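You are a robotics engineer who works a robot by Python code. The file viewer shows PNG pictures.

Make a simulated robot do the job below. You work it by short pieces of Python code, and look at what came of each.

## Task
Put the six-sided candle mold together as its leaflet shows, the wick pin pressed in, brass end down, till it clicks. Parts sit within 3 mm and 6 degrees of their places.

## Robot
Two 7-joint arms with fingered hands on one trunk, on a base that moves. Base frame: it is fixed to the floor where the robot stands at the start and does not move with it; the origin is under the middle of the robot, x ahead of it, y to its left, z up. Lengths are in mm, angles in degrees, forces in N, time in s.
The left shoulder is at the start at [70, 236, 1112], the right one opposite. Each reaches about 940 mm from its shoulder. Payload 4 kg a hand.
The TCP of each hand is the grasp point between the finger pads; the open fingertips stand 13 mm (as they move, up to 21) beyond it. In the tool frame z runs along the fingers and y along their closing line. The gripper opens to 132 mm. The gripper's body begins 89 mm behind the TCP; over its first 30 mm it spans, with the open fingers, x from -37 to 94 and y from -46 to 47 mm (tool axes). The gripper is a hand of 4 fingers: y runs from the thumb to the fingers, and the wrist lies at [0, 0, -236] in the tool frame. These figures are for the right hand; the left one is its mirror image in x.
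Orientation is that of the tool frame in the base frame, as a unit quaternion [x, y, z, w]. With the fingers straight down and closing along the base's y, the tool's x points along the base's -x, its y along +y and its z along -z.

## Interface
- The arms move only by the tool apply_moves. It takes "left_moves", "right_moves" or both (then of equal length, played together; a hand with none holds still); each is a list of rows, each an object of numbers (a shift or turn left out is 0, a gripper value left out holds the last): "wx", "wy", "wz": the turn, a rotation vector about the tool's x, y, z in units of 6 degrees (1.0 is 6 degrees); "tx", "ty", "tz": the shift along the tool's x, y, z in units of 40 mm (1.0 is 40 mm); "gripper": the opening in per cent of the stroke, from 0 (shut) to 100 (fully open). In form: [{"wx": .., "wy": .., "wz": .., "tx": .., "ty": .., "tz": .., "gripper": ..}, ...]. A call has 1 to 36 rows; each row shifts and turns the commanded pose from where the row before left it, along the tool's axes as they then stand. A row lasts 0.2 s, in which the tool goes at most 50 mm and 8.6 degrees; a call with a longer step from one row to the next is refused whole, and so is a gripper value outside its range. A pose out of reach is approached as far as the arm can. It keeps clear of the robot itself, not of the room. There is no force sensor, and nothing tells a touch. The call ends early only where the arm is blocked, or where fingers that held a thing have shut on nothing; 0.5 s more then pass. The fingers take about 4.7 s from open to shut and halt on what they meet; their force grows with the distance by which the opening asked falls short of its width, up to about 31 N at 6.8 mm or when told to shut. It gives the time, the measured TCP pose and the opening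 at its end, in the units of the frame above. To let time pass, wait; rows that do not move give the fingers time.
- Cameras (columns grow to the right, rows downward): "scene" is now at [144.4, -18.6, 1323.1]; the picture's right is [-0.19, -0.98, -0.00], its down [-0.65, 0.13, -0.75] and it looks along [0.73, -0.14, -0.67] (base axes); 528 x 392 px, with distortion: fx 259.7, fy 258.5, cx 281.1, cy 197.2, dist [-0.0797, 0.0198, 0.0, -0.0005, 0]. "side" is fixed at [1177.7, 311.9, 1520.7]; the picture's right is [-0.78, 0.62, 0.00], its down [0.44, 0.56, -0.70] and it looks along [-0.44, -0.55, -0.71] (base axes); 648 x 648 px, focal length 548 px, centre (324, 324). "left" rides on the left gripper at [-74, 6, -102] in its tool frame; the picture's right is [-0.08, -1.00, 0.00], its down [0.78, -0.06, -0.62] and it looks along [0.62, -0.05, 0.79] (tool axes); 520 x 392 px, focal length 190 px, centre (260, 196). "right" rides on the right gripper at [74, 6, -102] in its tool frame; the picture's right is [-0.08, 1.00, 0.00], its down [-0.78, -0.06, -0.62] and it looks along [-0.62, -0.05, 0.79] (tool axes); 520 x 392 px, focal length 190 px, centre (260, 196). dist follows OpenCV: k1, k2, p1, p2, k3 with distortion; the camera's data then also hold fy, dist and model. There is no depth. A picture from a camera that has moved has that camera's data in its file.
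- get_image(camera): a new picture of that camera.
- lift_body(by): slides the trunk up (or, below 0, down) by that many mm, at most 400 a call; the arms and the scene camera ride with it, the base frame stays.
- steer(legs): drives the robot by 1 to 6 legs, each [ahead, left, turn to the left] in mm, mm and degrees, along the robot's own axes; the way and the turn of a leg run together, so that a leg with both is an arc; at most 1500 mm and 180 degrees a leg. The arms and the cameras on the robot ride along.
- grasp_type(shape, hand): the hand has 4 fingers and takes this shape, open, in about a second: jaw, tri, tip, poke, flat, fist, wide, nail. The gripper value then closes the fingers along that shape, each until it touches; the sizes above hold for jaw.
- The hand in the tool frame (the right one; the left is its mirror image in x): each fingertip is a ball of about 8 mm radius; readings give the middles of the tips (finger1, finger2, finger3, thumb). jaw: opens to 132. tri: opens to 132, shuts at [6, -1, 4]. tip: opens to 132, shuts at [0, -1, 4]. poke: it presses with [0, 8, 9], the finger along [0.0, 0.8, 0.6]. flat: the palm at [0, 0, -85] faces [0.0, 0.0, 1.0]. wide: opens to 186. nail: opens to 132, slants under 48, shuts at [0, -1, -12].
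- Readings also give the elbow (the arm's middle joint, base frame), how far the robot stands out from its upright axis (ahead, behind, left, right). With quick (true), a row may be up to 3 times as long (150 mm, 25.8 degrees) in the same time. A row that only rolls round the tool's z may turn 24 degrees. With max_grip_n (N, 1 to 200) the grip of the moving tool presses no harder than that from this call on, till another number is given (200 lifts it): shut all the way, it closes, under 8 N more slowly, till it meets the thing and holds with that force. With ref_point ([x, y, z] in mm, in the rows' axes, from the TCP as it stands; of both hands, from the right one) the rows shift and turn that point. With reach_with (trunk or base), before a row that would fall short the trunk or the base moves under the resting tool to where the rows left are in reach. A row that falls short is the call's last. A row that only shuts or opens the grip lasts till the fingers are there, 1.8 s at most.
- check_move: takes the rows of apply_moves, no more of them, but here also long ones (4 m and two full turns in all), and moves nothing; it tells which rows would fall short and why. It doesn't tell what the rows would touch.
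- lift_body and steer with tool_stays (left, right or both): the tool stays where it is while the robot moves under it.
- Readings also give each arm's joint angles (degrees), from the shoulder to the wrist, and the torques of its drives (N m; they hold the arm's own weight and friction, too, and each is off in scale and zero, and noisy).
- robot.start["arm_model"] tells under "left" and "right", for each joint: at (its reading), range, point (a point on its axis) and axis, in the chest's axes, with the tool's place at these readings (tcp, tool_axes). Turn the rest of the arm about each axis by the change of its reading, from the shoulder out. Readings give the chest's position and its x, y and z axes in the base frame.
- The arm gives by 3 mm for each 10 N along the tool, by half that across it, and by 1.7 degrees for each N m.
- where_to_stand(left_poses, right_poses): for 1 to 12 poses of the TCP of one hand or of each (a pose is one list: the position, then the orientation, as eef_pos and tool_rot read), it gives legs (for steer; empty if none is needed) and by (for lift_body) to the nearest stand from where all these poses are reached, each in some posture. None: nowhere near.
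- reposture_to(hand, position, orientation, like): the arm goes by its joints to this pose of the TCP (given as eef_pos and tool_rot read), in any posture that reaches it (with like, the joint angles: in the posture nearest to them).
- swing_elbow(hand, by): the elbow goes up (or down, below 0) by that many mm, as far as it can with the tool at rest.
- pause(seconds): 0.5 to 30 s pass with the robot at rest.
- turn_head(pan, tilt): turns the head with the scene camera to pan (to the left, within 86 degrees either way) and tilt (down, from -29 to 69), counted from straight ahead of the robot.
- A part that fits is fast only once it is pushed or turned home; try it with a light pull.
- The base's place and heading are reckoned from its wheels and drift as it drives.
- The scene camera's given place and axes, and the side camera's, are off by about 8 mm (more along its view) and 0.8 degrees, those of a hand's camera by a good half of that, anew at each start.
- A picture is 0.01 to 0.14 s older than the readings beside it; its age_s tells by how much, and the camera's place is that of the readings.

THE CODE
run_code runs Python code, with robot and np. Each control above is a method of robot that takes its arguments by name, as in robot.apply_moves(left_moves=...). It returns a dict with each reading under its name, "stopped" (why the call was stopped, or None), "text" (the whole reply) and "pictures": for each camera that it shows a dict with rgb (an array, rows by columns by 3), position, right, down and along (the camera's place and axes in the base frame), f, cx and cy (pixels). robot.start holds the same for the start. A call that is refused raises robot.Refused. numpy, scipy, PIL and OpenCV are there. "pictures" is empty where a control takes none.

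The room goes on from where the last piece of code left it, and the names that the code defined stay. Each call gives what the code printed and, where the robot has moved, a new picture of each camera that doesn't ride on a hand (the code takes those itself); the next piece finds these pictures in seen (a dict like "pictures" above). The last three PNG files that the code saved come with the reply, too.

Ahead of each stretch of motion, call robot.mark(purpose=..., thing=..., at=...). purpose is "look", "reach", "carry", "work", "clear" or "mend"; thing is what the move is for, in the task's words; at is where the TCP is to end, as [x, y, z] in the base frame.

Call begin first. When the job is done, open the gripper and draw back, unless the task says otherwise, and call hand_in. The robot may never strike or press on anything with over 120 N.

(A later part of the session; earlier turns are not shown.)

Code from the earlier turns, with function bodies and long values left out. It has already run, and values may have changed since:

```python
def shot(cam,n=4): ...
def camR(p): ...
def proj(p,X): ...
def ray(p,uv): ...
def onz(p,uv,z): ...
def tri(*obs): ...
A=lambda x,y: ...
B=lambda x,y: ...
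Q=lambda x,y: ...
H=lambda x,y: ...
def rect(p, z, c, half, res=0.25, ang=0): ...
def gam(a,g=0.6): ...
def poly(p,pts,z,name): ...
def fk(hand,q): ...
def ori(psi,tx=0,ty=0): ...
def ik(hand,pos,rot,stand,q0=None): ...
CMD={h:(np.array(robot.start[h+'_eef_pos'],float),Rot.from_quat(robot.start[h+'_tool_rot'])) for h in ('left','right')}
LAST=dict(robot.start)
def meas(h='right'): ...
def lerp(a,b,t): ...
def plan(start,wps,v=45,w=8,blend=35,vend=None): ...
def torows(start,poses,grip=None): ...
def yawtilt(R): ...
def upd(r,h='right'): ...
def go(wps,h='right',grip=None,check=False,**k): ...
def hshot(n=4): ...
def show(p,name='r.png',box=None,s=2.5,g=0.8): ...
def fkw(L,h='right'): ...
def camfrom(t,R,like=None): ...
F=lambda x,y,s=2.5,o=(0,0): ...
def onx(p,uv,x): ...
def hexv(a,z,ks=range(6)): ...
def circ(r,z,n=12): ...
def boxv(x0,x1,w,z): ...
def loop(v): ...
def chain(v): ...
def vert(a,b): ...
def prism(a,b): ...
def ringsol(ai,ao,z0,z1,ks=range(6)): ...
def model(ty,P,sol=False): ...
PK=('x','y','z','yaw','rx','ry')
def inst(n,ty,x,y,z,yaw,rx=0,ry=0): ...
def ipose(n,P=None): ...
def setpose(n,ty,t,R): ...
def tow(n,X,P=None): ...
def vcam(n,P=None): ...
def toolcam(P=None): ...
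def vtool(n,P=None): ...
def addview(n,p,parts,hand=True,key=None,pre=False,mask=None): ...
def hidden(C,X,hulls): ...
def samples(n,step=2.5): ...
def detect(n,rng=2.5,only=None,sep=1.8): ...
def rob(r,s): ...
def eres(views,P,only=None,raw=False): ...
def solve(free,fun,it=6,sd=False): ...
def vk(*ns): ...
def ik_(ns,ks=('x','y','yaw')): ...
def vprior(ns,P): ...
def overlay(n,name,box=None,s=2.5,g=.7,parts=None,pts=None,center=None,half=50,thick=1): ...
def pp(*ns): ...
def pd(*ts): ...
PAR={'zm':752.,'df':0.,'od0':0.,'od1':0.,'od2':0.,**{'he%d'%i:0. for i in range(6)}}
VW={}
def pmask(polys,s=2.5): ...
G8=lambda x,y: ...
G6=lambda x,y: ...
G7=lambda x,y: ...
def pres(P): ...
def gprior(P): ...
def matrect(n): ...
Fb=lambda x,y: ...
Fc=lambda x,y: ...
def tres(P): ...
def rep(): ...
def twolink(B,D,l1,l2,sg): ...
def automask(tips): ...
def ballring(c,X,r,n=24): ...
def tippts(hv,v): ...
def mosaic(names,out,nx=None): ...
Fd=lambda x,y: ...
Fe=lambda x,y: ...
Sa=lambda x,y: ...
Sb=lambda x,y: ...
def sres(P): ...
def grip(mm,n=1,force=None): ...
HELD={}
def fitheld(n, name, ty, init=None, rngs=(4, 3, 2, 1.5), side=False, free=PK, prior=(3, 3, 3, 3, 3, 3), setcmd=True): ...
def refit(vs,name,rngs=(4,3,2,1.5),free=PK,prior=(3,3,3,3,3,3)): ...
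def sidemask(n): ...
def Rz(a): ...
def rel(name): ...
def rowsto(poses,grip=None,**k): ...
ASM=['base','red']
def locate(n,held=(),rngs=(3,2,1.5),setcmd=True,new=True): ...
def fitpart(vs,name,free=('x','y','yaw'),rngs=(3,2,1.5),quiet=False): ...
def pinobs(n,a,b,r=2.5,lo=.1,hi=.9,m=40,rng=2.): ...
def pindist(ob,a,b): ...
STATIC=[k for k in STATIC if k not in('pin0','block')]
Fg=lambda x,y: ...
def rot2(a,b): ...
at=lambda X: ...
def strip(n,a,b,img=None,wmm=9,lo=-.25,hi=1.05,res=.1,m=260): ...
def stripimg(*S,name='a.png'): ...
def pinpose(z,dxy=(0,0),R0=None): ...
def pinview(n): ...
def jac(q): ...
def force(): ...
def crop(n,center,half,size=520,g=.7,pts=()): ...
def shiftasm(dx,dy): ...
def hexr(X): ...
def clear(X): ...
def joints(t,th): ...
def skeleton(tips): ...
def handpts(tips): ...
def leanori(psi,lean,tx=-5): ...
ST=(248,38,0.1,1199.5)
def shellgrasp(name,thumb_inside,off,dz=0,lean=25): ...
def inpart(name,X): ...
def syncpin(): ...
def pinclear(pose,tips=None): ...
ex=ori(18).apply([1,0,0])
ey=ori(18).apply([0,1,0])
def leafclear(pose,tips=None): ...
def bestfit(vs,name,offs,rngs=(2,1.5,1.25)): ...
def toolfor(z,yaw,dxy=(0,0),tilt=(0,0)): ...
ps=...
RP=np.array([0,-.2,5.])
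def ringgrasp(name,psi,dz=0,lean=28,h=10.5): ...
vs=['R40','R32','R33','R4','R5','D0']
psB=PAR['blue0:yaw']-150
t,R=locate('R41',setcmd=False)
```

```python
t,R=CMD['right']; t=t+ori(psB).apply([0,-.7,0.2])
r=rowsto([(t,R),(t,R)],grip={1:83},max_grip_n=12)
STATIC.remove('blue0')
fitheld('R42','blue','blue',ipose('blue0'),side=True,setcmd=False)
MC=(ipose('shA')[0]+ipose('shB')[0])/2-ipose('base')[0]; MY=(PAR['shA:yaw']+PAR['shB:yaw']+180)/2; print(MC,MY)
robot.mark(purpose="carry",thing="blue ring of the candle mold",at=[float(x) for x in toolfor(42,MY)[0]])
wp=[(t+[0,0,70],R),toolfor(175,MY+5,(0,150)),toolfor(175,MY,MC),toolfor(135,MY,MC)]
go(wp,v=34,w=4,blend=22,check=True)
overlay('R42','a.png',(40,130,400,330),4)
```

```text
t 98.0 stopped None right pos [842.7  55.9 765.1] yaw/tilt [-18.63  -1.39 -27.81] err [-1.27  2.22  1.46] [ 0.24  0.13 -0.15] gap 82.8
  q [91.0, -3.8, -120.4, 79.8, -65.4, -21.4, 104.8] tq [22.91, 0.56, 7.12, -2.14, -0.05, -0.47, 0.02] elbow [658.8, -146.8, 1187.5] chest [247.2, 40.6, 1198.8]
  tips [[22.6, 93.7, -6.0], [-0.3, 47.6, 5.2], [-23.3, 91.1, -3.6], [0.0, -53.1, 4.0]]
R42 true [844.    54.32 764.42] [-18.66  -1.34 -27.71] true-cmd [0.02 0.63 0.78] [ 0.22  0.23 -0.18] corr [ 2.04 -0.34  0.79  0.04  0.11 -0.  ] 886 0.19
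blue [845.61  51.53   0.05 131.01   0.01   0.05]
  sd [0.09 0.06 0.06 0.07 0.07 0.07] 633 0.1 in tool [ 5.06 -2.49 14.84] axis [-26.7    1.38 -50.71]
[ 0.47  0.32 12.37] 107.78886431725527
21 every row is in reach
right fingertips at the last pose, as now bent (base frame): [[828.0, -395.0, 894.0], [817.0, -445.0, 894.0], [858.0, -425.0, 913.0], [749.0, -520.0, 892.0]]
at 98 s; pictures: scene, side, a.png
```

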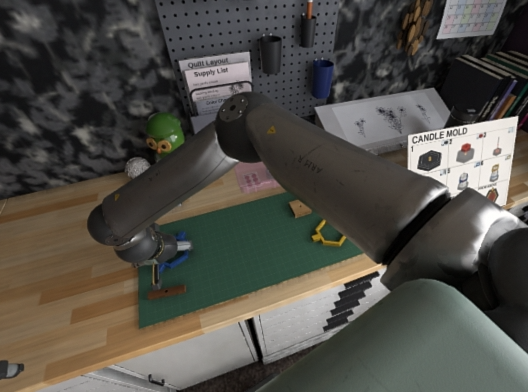

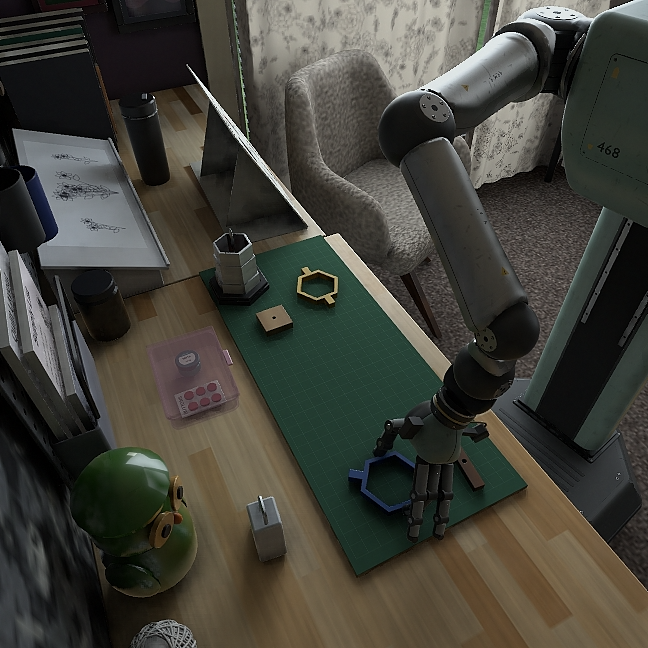

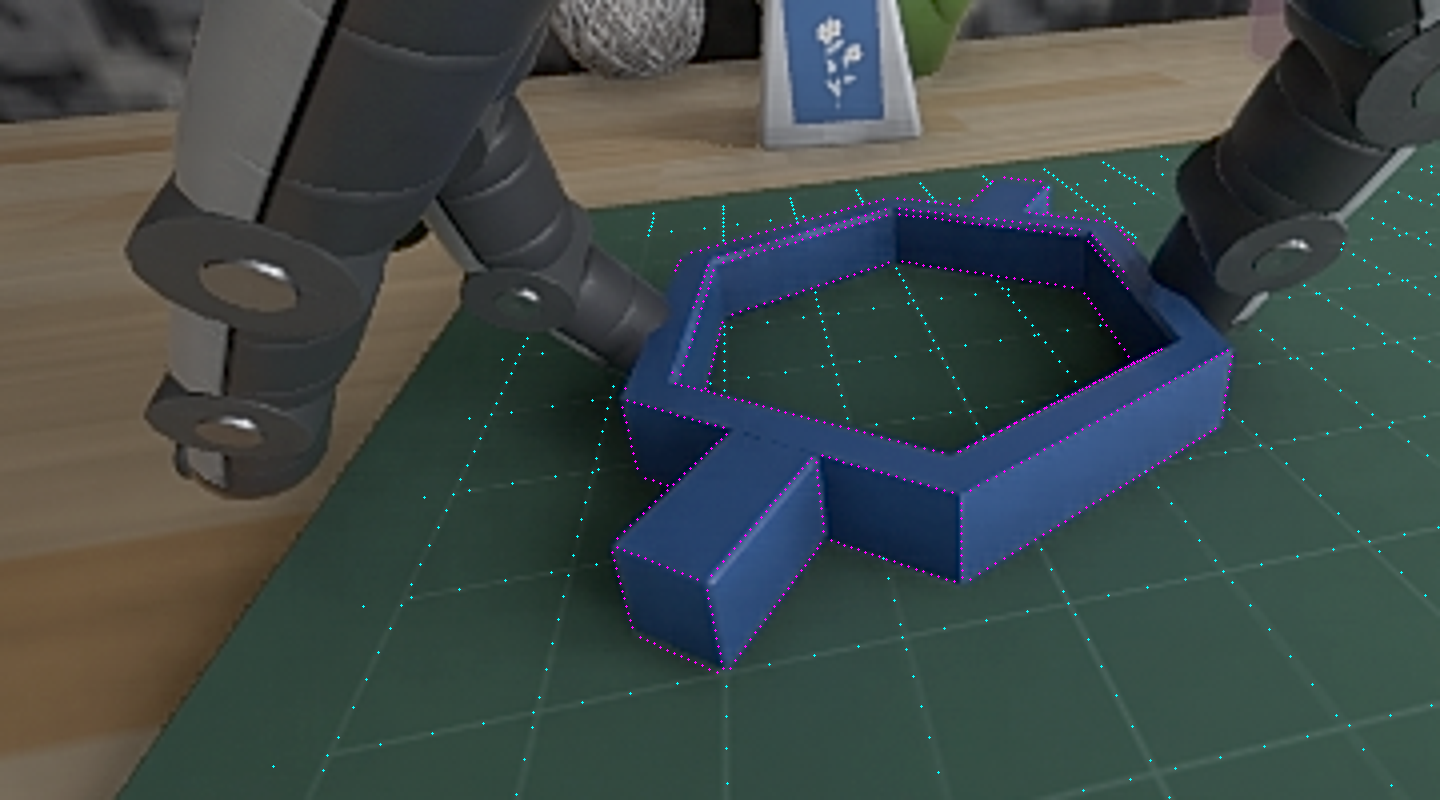

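```python
t,R=CMD['right']
r=go([(t+[0,0,18],R)],v=12)
H0=dict(HELD)
fitheld('R43','blue','blue',side=True,setcmd=False)
if np.linalg.norm(HELD['t']-H0['t'])<1.5 and (HELD['R'].inv()*H0['R']).magnitude()<.05:
    wp=[(t+[0,0,70],R),toolfor(175,MY+5,(0,150)),toolfor(175,MY,MC),toolfor(133,MY,MC)]
    r=go(wp,v=34,w=4,blend=18)
    fitheld('R44','blue','blue',side=True,setcmd=False); rel('blue')
    for k in ('shA','shB'): fitpart(['R44','R39','DR39','DR42'],k,rngs=(2,1.5));rel(k)
    overlay('R44','a.png',(60,130,440,392),3.5)
```

```text
t 99.4 stopped None right pos [843.3  54.6 782.7] yaw/tilt [-18.6   -1.5  -27.79] err [-0.67  0.92  1.06] [ 0.35  0.11 -0.12] gap 83.7
  q [92.7, -3.0, -118.9, 81.6, -67.1, -20.8, 105.4] tq [23.02, 0.48, 7.33, -2.24, -0.2, -0.54, 0.03] elbow [658.8, -152.8, 1198.6] chest [247.4, 40.6, 1198.8]
  tips [[22.9, 84.7, 0.3], [0.1, 49.0, 5.1], [-23.0, 88.9, -2.2], [-0.2, -53.5, 2.5]]
R43 true [844.38  54.09 781.78] [-18.62  -1.42 -27.67] true-cmd [0.41 0.41 0.14] [ 0.31  0.25 -0.13] corr [ 0.91  1.36  0.44 -0.01  0.04 -0.05] 1044 0.18
blue [845.9   51.79  17.5  131.12   0.36   0.3 ]
  sd [0.08 0.06 0.06 0.06 0.07 0.06] 652 0.13 in tool [ 5.23 -2.09 14.65] axis [-26.93   1.2  -50.54]
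t 104.3 stopped None right pos [ 783.3 -481.   894.7] yaw/tilt [-41.99  -1.18 -27.94] err [-0.53 -0.83 -2.55] [ 0.08  0.11 -0.04] gap 83.6
  q [118.1, 74.3, -127.4, 107.5, -68.5, -22.5, 72.0] tq [15.47, -5.64, 9.27, -0.98, 0.39, -0.51, 0.0] elbow [429.4, -523.2, 1240.0] chest [247.3, 37.9, 1199.4]
  tips [[22.9, 91.5, -4.3], [0.0, 49.4, 5.7], [-23.5, 91.8, -4.0], [-0.2, -53.5, 2.5]]
R44 true [ 783.46 -482.2   894.78] [-42.01  -1.06 -27.83] true-cmd [-0.37 -2.02 -2.48] [ 0.07  0.27 -0.07] corr [ 0.55  0.35  0.89 -0.05 -0.05  0.05] 130 0.14
blue [ 783.92 -485.35  130.47  107.62   -0.06    0.29]
  sd [0.09 0.09 0.07 0.07 0.07 0.07] 535 0.18 in tool [ 5.04 -2.33 14.8 ] axis [-26.87   1.32 -50.6 ]
  rel to base [  0.04  -2.01 130.47  -0.36  -0.06   0.29]
shA [ 784.28 -483.04   12.35  107.76    0.19   -0.04]
  sd [0.03 0.05 0.09] 589 0.21 inl 414
  rel to base [ 0.41  0.29 12.35 -0.22  0.19 -0.04]
shB [ 784.54 -483.37   12.4   -71.98   -0.03   -0.08]
  sd [0.07 0.06 0.15] 356 0.15 inl 261
  rel to base [ 0.66 -0.03 12.4   0.04 -0.03 -0.08]
at 104 s; pictures: scene, side, a.png
```

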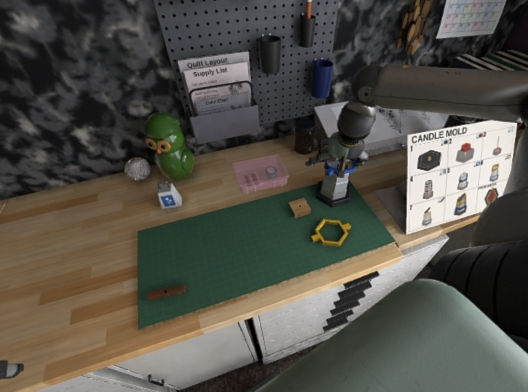

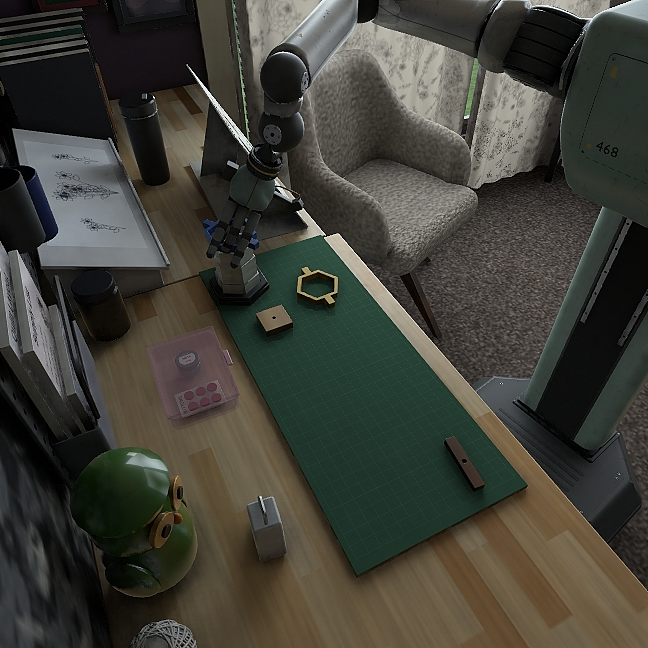

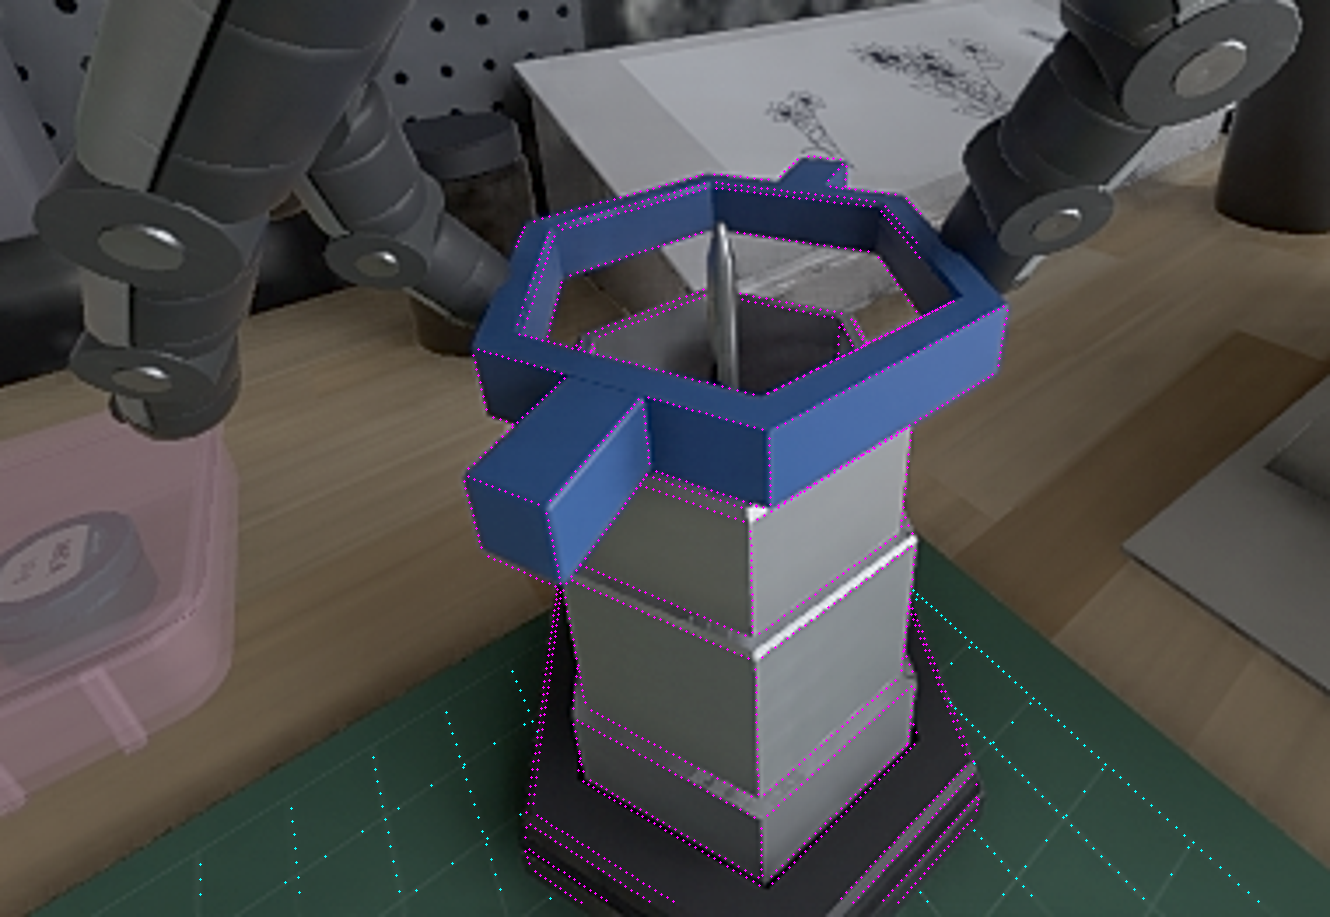

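```python
inst('shA','sh',784.24,-482.85,12.38,107.7);inst('shB','sh',784.42,-483.29,12.38,-72.05)
vs=['R31','R39','R44']
for n in ['R31']: VW[n]['parts']=[k for k in VW[n]['parts'] if k!='shB']
for rng in (2,1.5,1.25):
    for n in vs+['DR42']: detect(n,rng)
    solve(vk(*vs)+ik_(['shA','shB']),lambda P:np.r_[eres(vs+['DR42'],P,only=['mat','block1','yel0','shA','shB']),vprior(vs,P)])
rel('shA');rel('shB')
for k in ('shA','shB'): ASM.remove(k); STATIC.append(k)
refit(['R44'],'blue',(1.5,));rel('blue')
MC=((ipose('shA')[0]+ipose('shB')[0])/2-ipose('base')[0])[:2]; MY=(PAR['shA:yaw']+PAR['shB:yaw']+180)/2; print(MC,MY)
print('pin top',tri((vcam('R44'),F(720,224,3.5,(60,130))),(vcam('R39'),F(512,415,4,(110,130))),(vcam('R31'),F(781,342,4,(110,130)))))
CMD['right']=vtool('R44')
r=go([toolfor(121,MY,MC),toolfor(91,MY,MC)],v=10,w=2,blend=3)
fitheld('R45','blue','blue',setcmd=False,rngs=(2,1.5)); rel('blue')
overlay('R45','a.png',(60,80,440,392),3.5)
```

```text
rel to base [ 0.2   0.05 12.38 -0.29  0.    0.  ]
  rel to base [ 0.31 -0.15 12.38  0.    0.    0.  ]
blue [ 783.78 -485.52  130.01  107.64   -0.04    0.23]
  sd [0.09 0.09 0.08 0.07 0.07 0.07] 498 0.18 in tool [ 5.05 -2.33 14.75] axis [-26.93   1.32 -50.6 ]
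  rel to base [ -0.09  -2.18 130.01  -0.34  -0.04   0.23]
[ 0.26 -0.05] 107.83338422350528
pin top (array([ 783.77, -483.36,  900.98]), [array([0.1, 0.3]), array([0. , 0.1]), array([ 0. , -0.3])])
t 105.9 stopped None right pos [ 783.  -478.1  856.7] yaw/tilt [-41.6   -1.83 -28.28] err [-0.6   2.17  1.42] [ 0.22 -0.56  0.17] gap 83.6
  q [108.3, 74.7, -123.1, 106.4, -62.7, -26.0, 69.8] tq [14.8, -3.98, 9.05, -0.79, 0.5, -0.55, 0.01] elbow [433.5, -524.0, 1219.3] chest [246.5, 37.7, 1198.6]
  tips [[22.5, 91.4, -4.4], [0.0, 49.4, 5.7], [-23.5, 91.8, -4.0], [-0.2, -53.5, 2.5]]
R45 true [ 783.94 -479.56  855.05] [-41.57  -1.68 -28.17] true-cmd [ 0.33  0.71 -0.23] [ 0.19 -0.37  0.2 ] corr [ 0.27 -0.58  0.33 -0.07 -0.01  0.05] 608 0.18
blue [ 784.64 -482.76   90.78  107.97   -0.02   -0.39]
  sd [0.12 0.11 0.18 0.12 0.18 0.15] 317 0.12 in tool [ 4.93 -2.39 14.8 ] axis [-26.76   1.49 -50.65]
  rel to base [ 0.76  0.58 90.78 -0.01 -0.02 -0.39]
at 106 s; pictures: scene, side, a.png
```

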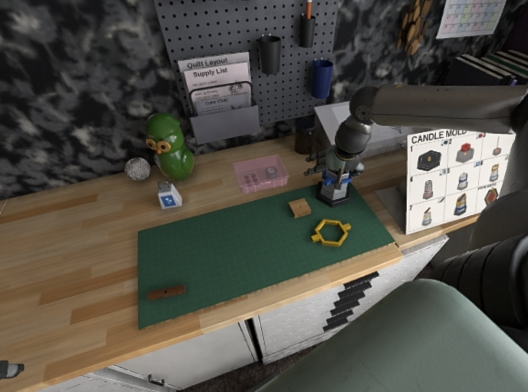

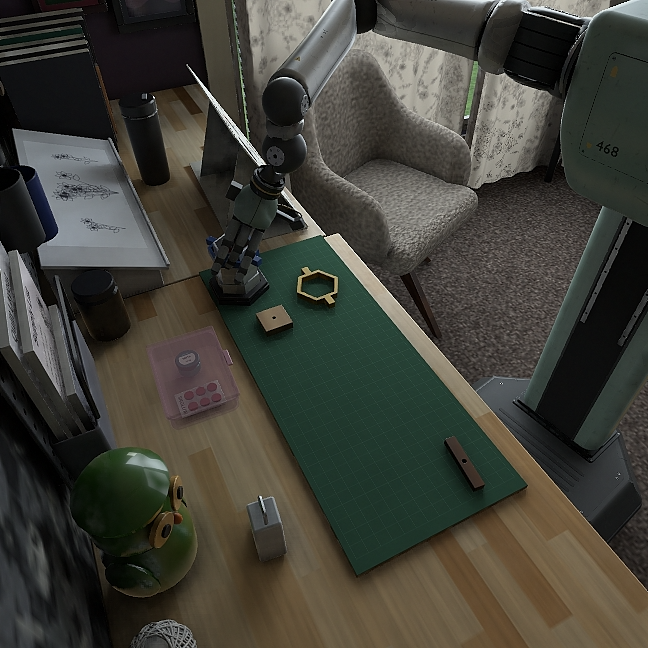

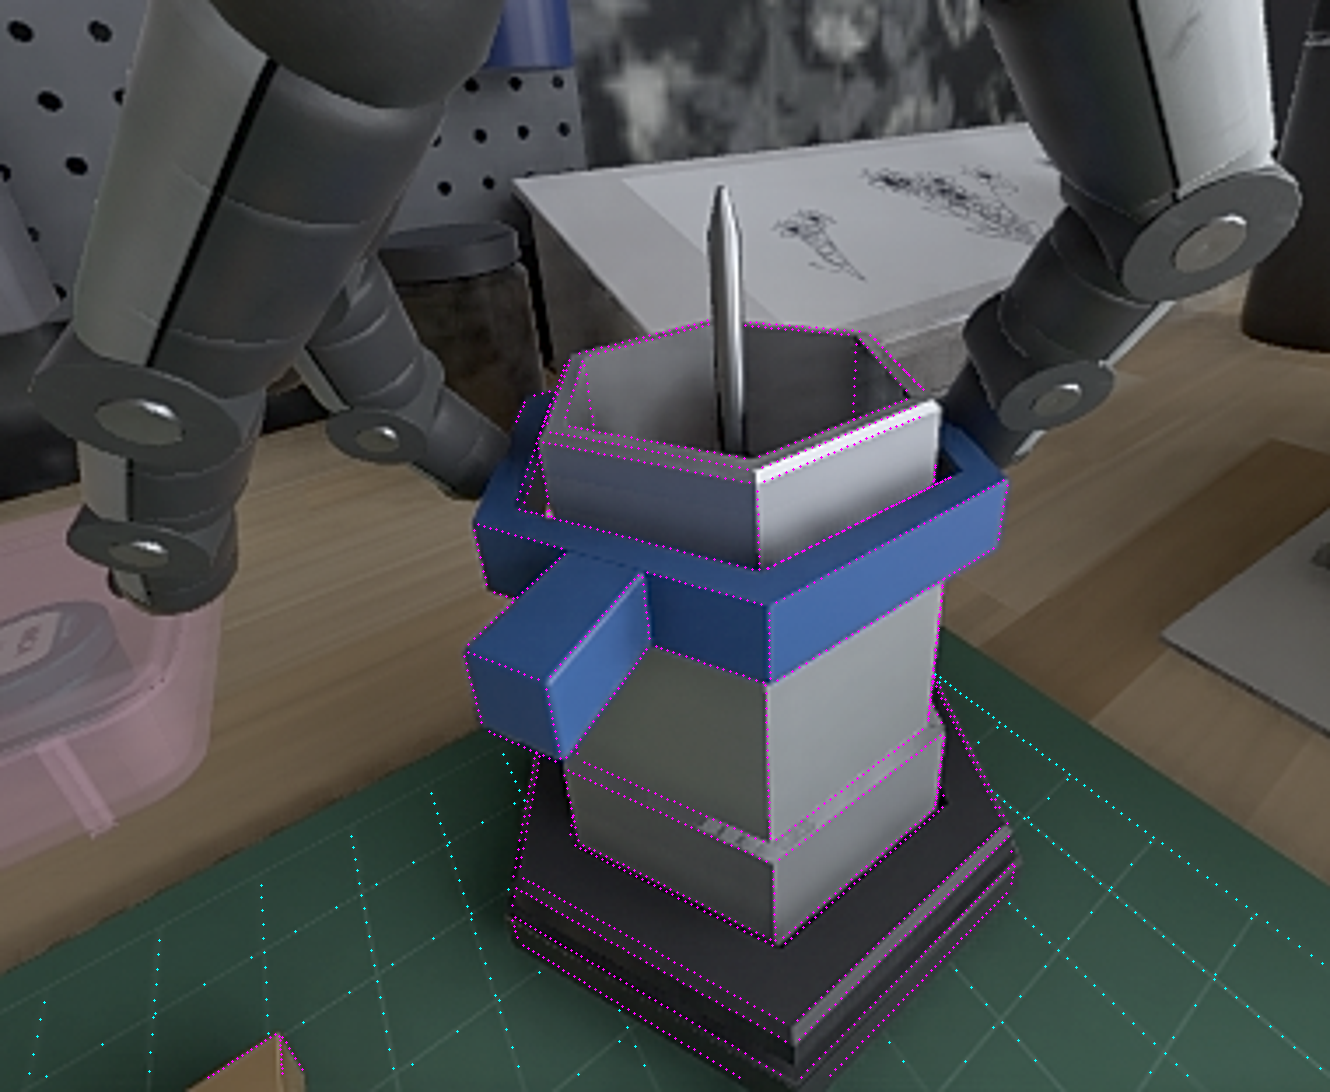

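```python
CMD['right']=vtool('R45')
r=go([toolfor(88.5,MY,MC),toolfor(68,MY,MC)],v=5,w=1,blend=1)
fitheld('R46','blue','blue',setcmd=False,rngs=(2,1.5)); rel('blue')
t,R=vtool('R46'); print('pin top in tool',R.inv().apply(tow('pin',[0,0,140])-t),'at seat',R.inv().apply(tow('pin',[0,0,166])-t))
overlay('R46','a.png',(60,0,440,392),3)
```

```text
t 108.0 stopped None right pos [ 782.2 -478.8  833.1] yaw/tilt [-42.08  -1.7  -27.61] err [-1.34  1.4   0.83] [ 0.36  0.01 -0.37] gap 83.6
  q [102.7, 74.2, -120.4, 104.7, -60.4, -26.9, 69.2] tq [15.39, -2.62, 8.9, -0.37, 0.46, -0.36, 0.02] elbow [435.4, -525.4, 1208.1] chest [247.0, 38.1, 1198.9]
  tips [[22.5, 91.4, -4.4], [0.0, 49.4, 5.7], [-23.5, 91.8, -4.0], [-0.2, -53.5, 2.5]]
R46 true [ 783.3  -479.96  832.42] [-42.06  -1.57 -27.68] true-cmd [-0.24  0.24  0.15] [ 0.22  0.05 -0.35] corr [ 1.62 -1.72  0.16  0.   -0.1   0.02] 763 0.15
blue [ 783.96 -483.31   67.79  107.45    0.06   -0.15]
  sd [0.12 0.12 0.21 0.13 0.19 0.19] 296 0.12 in tool [ 4.89 -2.49 15.21] axis [-26.53   1.43 -50.77]
  rel to base [ 0.09  0.02 67.79 -0.52  0.06 -0.15]
pin top in tool [-34.17  -0.21 -59.36] at seat [-46.25   0.51 -82.37]
at 108 s; pictures: scene, side, a.png
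```

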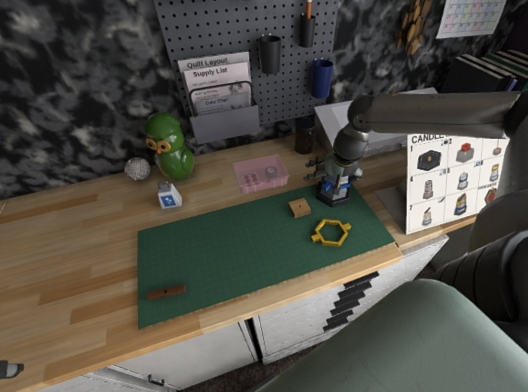

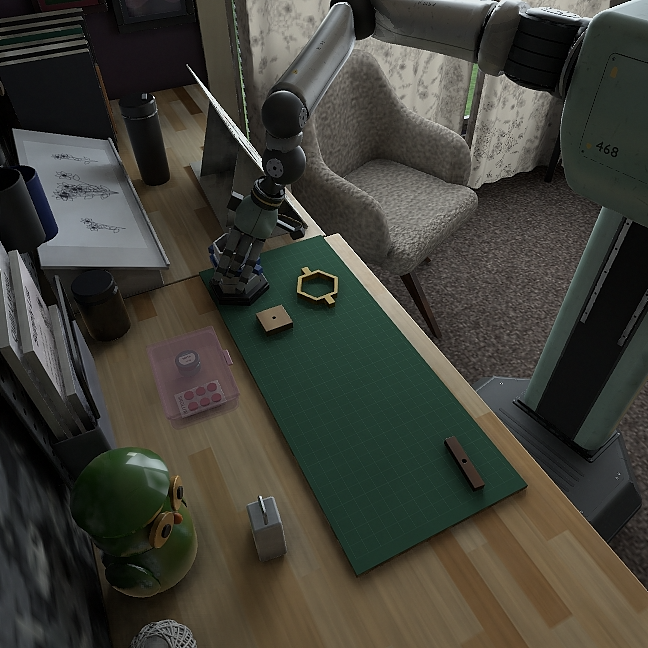

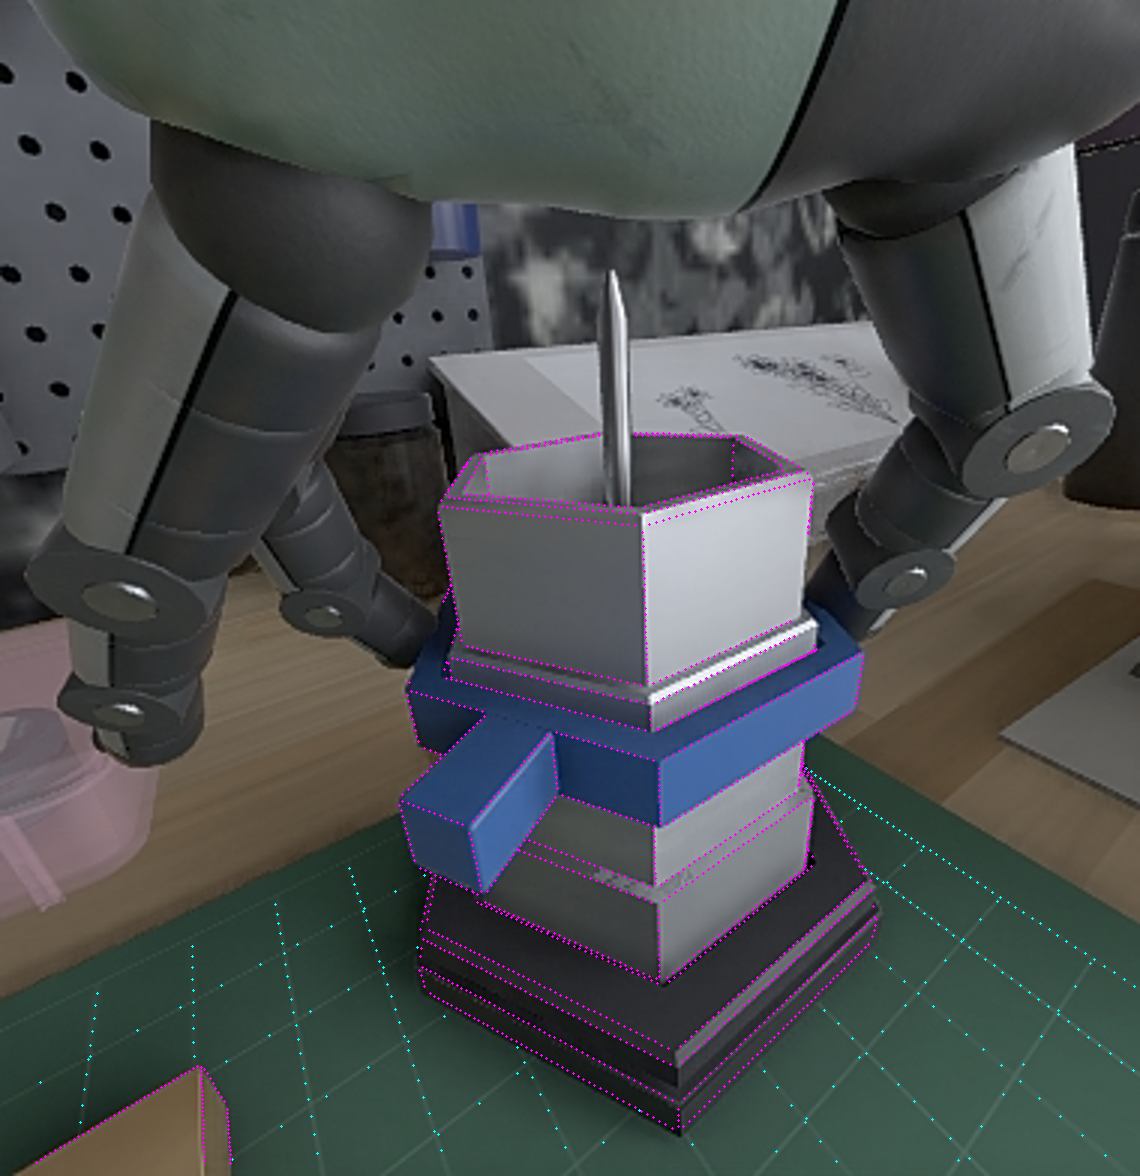

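```python
t,R=CMD['right']
r=go([(t+[0.1,0,-25.9],R)],v=6)
fitheld('R47','blue','blue',setcmd=False,rngs=(2,1.5)); rel('blue')
overlay('R47','a.png',(60,0,440,392),3)
```

```text
t 109.7 stopped None right pos [ 783.6 -478.6  807.1] yaw/tilt [-42.09  -1.66 -27.51] err [-0.04  1.6   0.73] [ 0.4   0.12 -0.37] gap 83.6
  q [99.1, 72.9, -121.2, 103.1, -56.1, -27.9, 68.5] tq [15.45, -1.98, 8.83, -0.07, 0.63, -0.37, 0.05] elbow [443.8, -520.9, 1204.7] chest [247.0, 38.0, 1198.9]
  tips [[22.2, 93.9, -5.1], [0.0, 49.5, 5.0], [-23.4, 93.0, -5.2], [-0.2, -53.5, 2.5]]
R47 true [ 783.71 -479.07  806.56] [-41.97  -1.56 -27.61] true-cmd [0.07 1.13 0.19] [ 0.26  0.11 -0.25] corr [-0.36 -0.81  0.36  0.13 -0.1   0.1 ] 853 0.18
blue [ 784.28 -482.48   42.13  107.58    0.01   -0.21]
  sd [0.13 0.13 0.23 0.14 0.2  0.2 ] 296 0.14 in tool [ 4.81 -2.59 15.02] axis [-26.42   1.43 -50.83]
  rel to base [ 0.4   0.86 42.13 -0.39  0.01 -0.21]
at 110 s; pictures: scene, side, a.png
```

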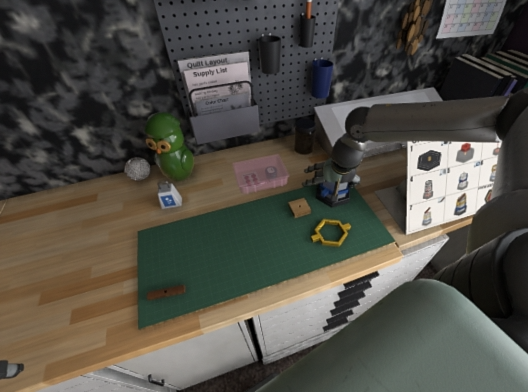

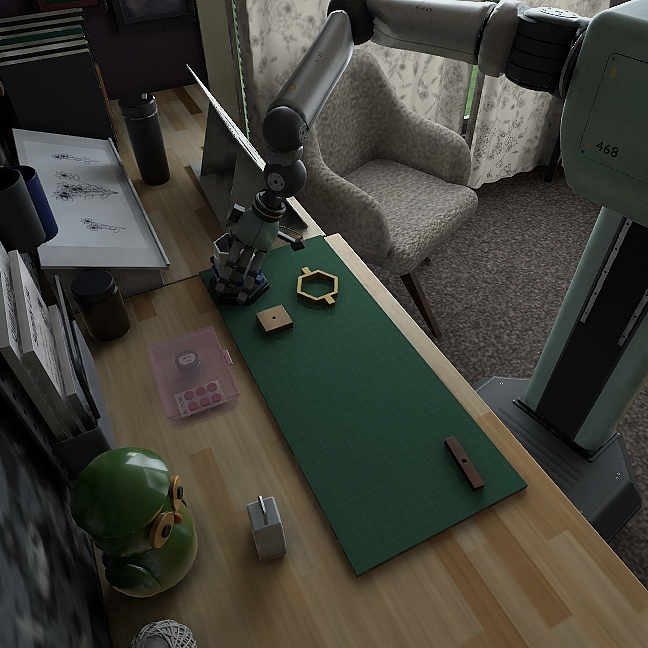

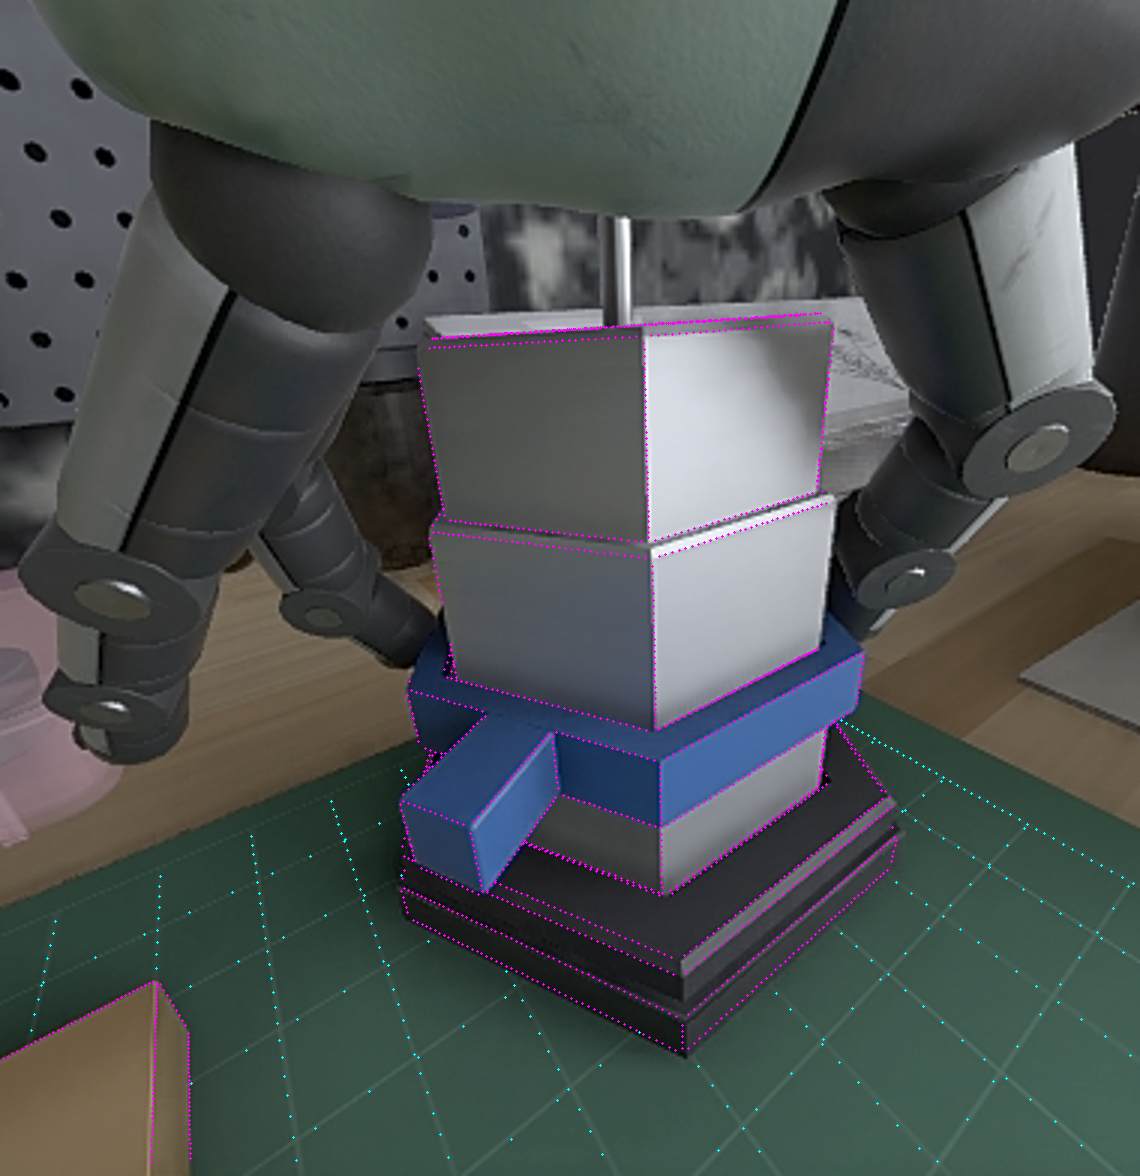

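```python
t,R=CMD['right']; e1=ori(-42).apply([1,0,0]); psY=PAR['yel0:yaw']-150
RP=np.array([0,-1.5,4.5])
robot.mark(purpose="clear",thing="blue ring of the candle mold",at=[float(x) for x in t+85*e1+[0,0,50]])
r=grip(104)
ASM.append('blue')
robot.mark(purpose="reach",thing="yellow ring of the candle mold",at=[float(x) for x in ringgrasp('yel0',psY,0,22)[0]])
wp=[(t+10*e1+[0,0,45],R),(t+80*e1+[0,0,50],R),ringgrasp('yel0',psY,70,22),ringgrasp('yel0',psY,24,22)]
go(wp,v=25,w=6,blend=25,check=True)
if LAST['right_finger_gap']>98:
    r=go(wp,v=25,w=6,blend=25,grip={6:99})
    t,R=locate('R48',setcmd=False); overlay('R48','a.png')
    fitpart(['R48'],'yel0'); print('pinch - ring',t+R.apply(RP)-ipose('yel0')[0])
```

```text
t 111.4 stopped None right pos [ 783.8 -478.3  807.6] yaw/tilt [-42.08  -1.7  -27.61] err [0.16 1.9  1.23] [ 0.36  0.01 -0.37] gap 103.5
  q [99.1, 72.9, -121.1, 103.1, -56.1, -27.9, 68.5] tq [15.18, -1.76, 8.71, -0.51, 0.42, -0.45, 0.02] elbow [443.8, -520.9, 1204.7] chest [246.9, 38.2, 1198.9]
  tips [[23.6, 94.9, -6.1], [-0.7, 59.9, 4.6], [-22.6, 102.3, -12.0], [0.4, -62.1, 2.5]]
13 every row is in reach
right fingertips at the last pose, as now bent (base frame): [[740.0, -314.0, 788.0], [716.0, -349.0, 786.0], [760.0, -349.0, 811.0], [601.0, -391.0, 785.0]]
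t 114.4 stopped None right pos [ 657.6 -368.   789.9] yaw/tilt [-69.79  -1.07 -21.89] err [-1.64  2.72  2.37] [ 0.03  0.24 -0.12] gap 98.0
  q [102.8, 59.6, -130.7, 123.6, -75.7, -27.7, 133.9] tq [15.15, -1.32, 6.9, 0.25, -0.37, -0.44, -0.03] elbow [512.4, -483.2, 1223.9] chest [247.2, 37.9, 1198.4]
  tips [[22.3, 101.0, -10.7], [-0.1, 56.8, 5.2], [-22.9, 101.6, -10.1], [0.0, -58.1, 3.8]]
R48 true [ 658.57 -368.89  788.6 ] [-69.81  -1.03 -21.89] true-cmd [-0.67  1.83  1.07] [ 0.02  0.28 -0.14] corr [ 0.5  -1.09  0.02 -0.04  0.   -0.04] 1089 0.17
yel0 [ 658.52 -372.81    0.     79.89    0.      0.  ]
  sd [0.04 0.04 0.07] 477 0.12 inl 372
pinch - ring [-0.7   1.85 35.57]
at 114 s; pictures: scene, side, a.png
```

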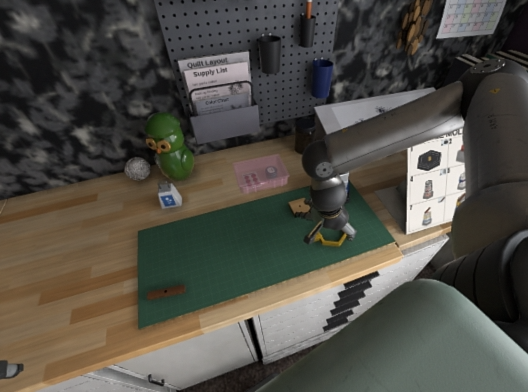

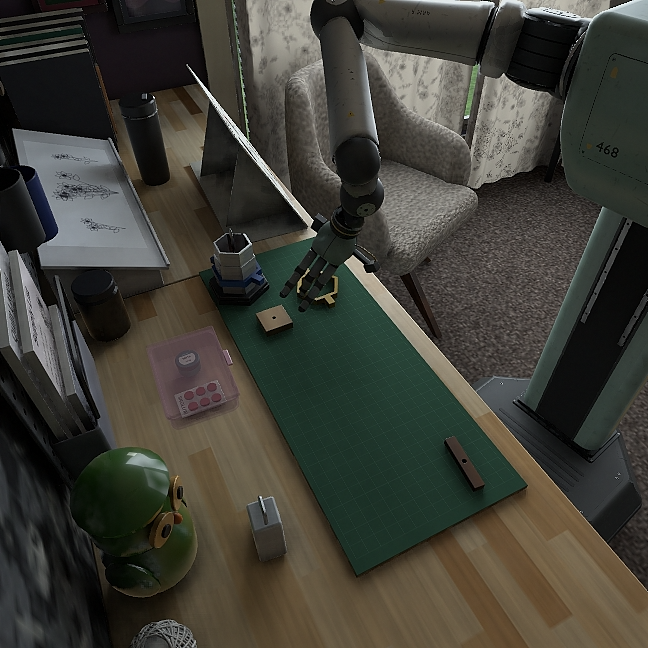

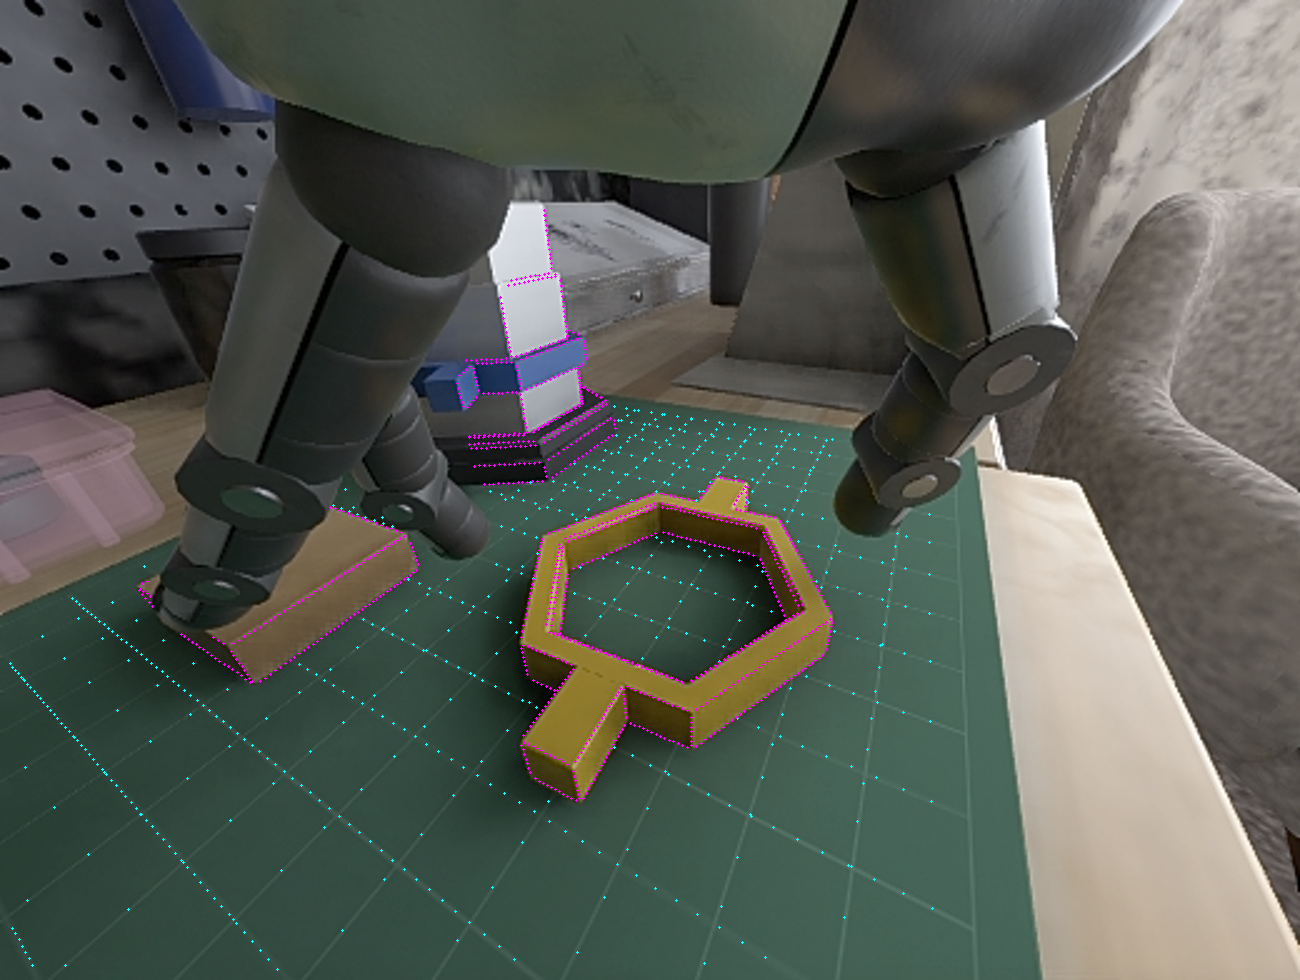

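```python
CMD['right']=vtool('R48'); psY=PAR['yel0:yaw']-150
r=go([ringgrasp('yel0',psY,0,22,h=10.6)],v=12)
t,R=locate('R49',setcmd=False); d=ori(psY).inv().apply(t+R.apply(RP)-ipose('yel0')[0]); print('pinch - ring',d)
if abs(d[0])<2 and abs(d[1])<2.5 and abs(d[2]+10.6)<1.5:
    t,R=CMD['right']; t=t-ori(psY).apply(d+[0,0,10.6])
    r=rowsto([(t,R),(t,R)],grip={1:77},max_grip_n=12)
    STATIC.remove('yel0')
    fitheld('R50','yel','yel',ipose('yel0'),side=True,setcmd=False)
    overlay('R50','a.png',(40,130,400,330),4)
```

```text
t 115.5 stopped None right pos [ 660.7 -369.6  764.5] yaw/tilt [-69.72  -1.44 -22.04] err [1.45 1.14 0.87] [ 0.02 -0.16 -0.13] gap 98.1
  q [99.0, 59.1, -131.1, 120.9, -71.9, -30.5, 131.9] tq [14.89, -1.17, 5.96, 0.37, -0.35, -0.1, 0.04] elbow [516.8, -484.1, 1211.6] chest [247.1, 38.2, 1198.5]
  tips [[22.3, 101.0, -10.7], [-0.1, 56.8, 5.2], [-22.9, 101.6, -10.1], [0.0, -58.1, 3.8]]
R49 true [ 660.82 -371.09  764.51] [-69.81  -1.5  -21.98] true-cmd [ 1.58 -0.35  0.88] [ 0.1  -0.2  -0.22] corr [ 0.98 -0.18  0.5   0.03  0.07  0.07] 1056 0.19
pinch - ring [ -0.86   1.37 -11.47]
t 117.6 stopped None right pos [ 657.3 -369.2  763.5] yaw/tilt [-69.66  -1.24 -22.18] err [-0.37  1.19  0.74] [-0.18 -0.02 -0.07] gap 76.2
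  q [98.9, 59.0, -131.2, 121.0, -72.1, -30.6, 132.0] tq [15.3, -0.86, 6.56, 0.87, 0.16, -0.3, 0.18] elbow [513.4, -481.0, 1209.0] chest [246.8, 38.0, 1198.5]
  tips [[23.3, 91.3, -3.2], [-0.4, 43.9, 5.2], [-22.9, 89.0, -1.7], [-0.3, -51.6, 2.4]]
R50 true [ 658.48 -370.98  763.64] [-69.73  -1.19 -21.93] true-cmd [ 0.81 -0.58  0.88] [ 0.04  0.11 -0.14] corr [ 1.46 -0.46 -0.79 -0.01  0.07 -0.01] 510 0.21
yel [ 655.63 -373.66    0.12   79.95    0.06    0.13]
  sd [0.05 0.11 0.08 0.07 0.07 0.08] 549 0.14 in tool [ 4.04 -3.91 14.12] axis [-21.49   1.32 -53.12]
at 118 s; pictures: scene, side, a.png
```

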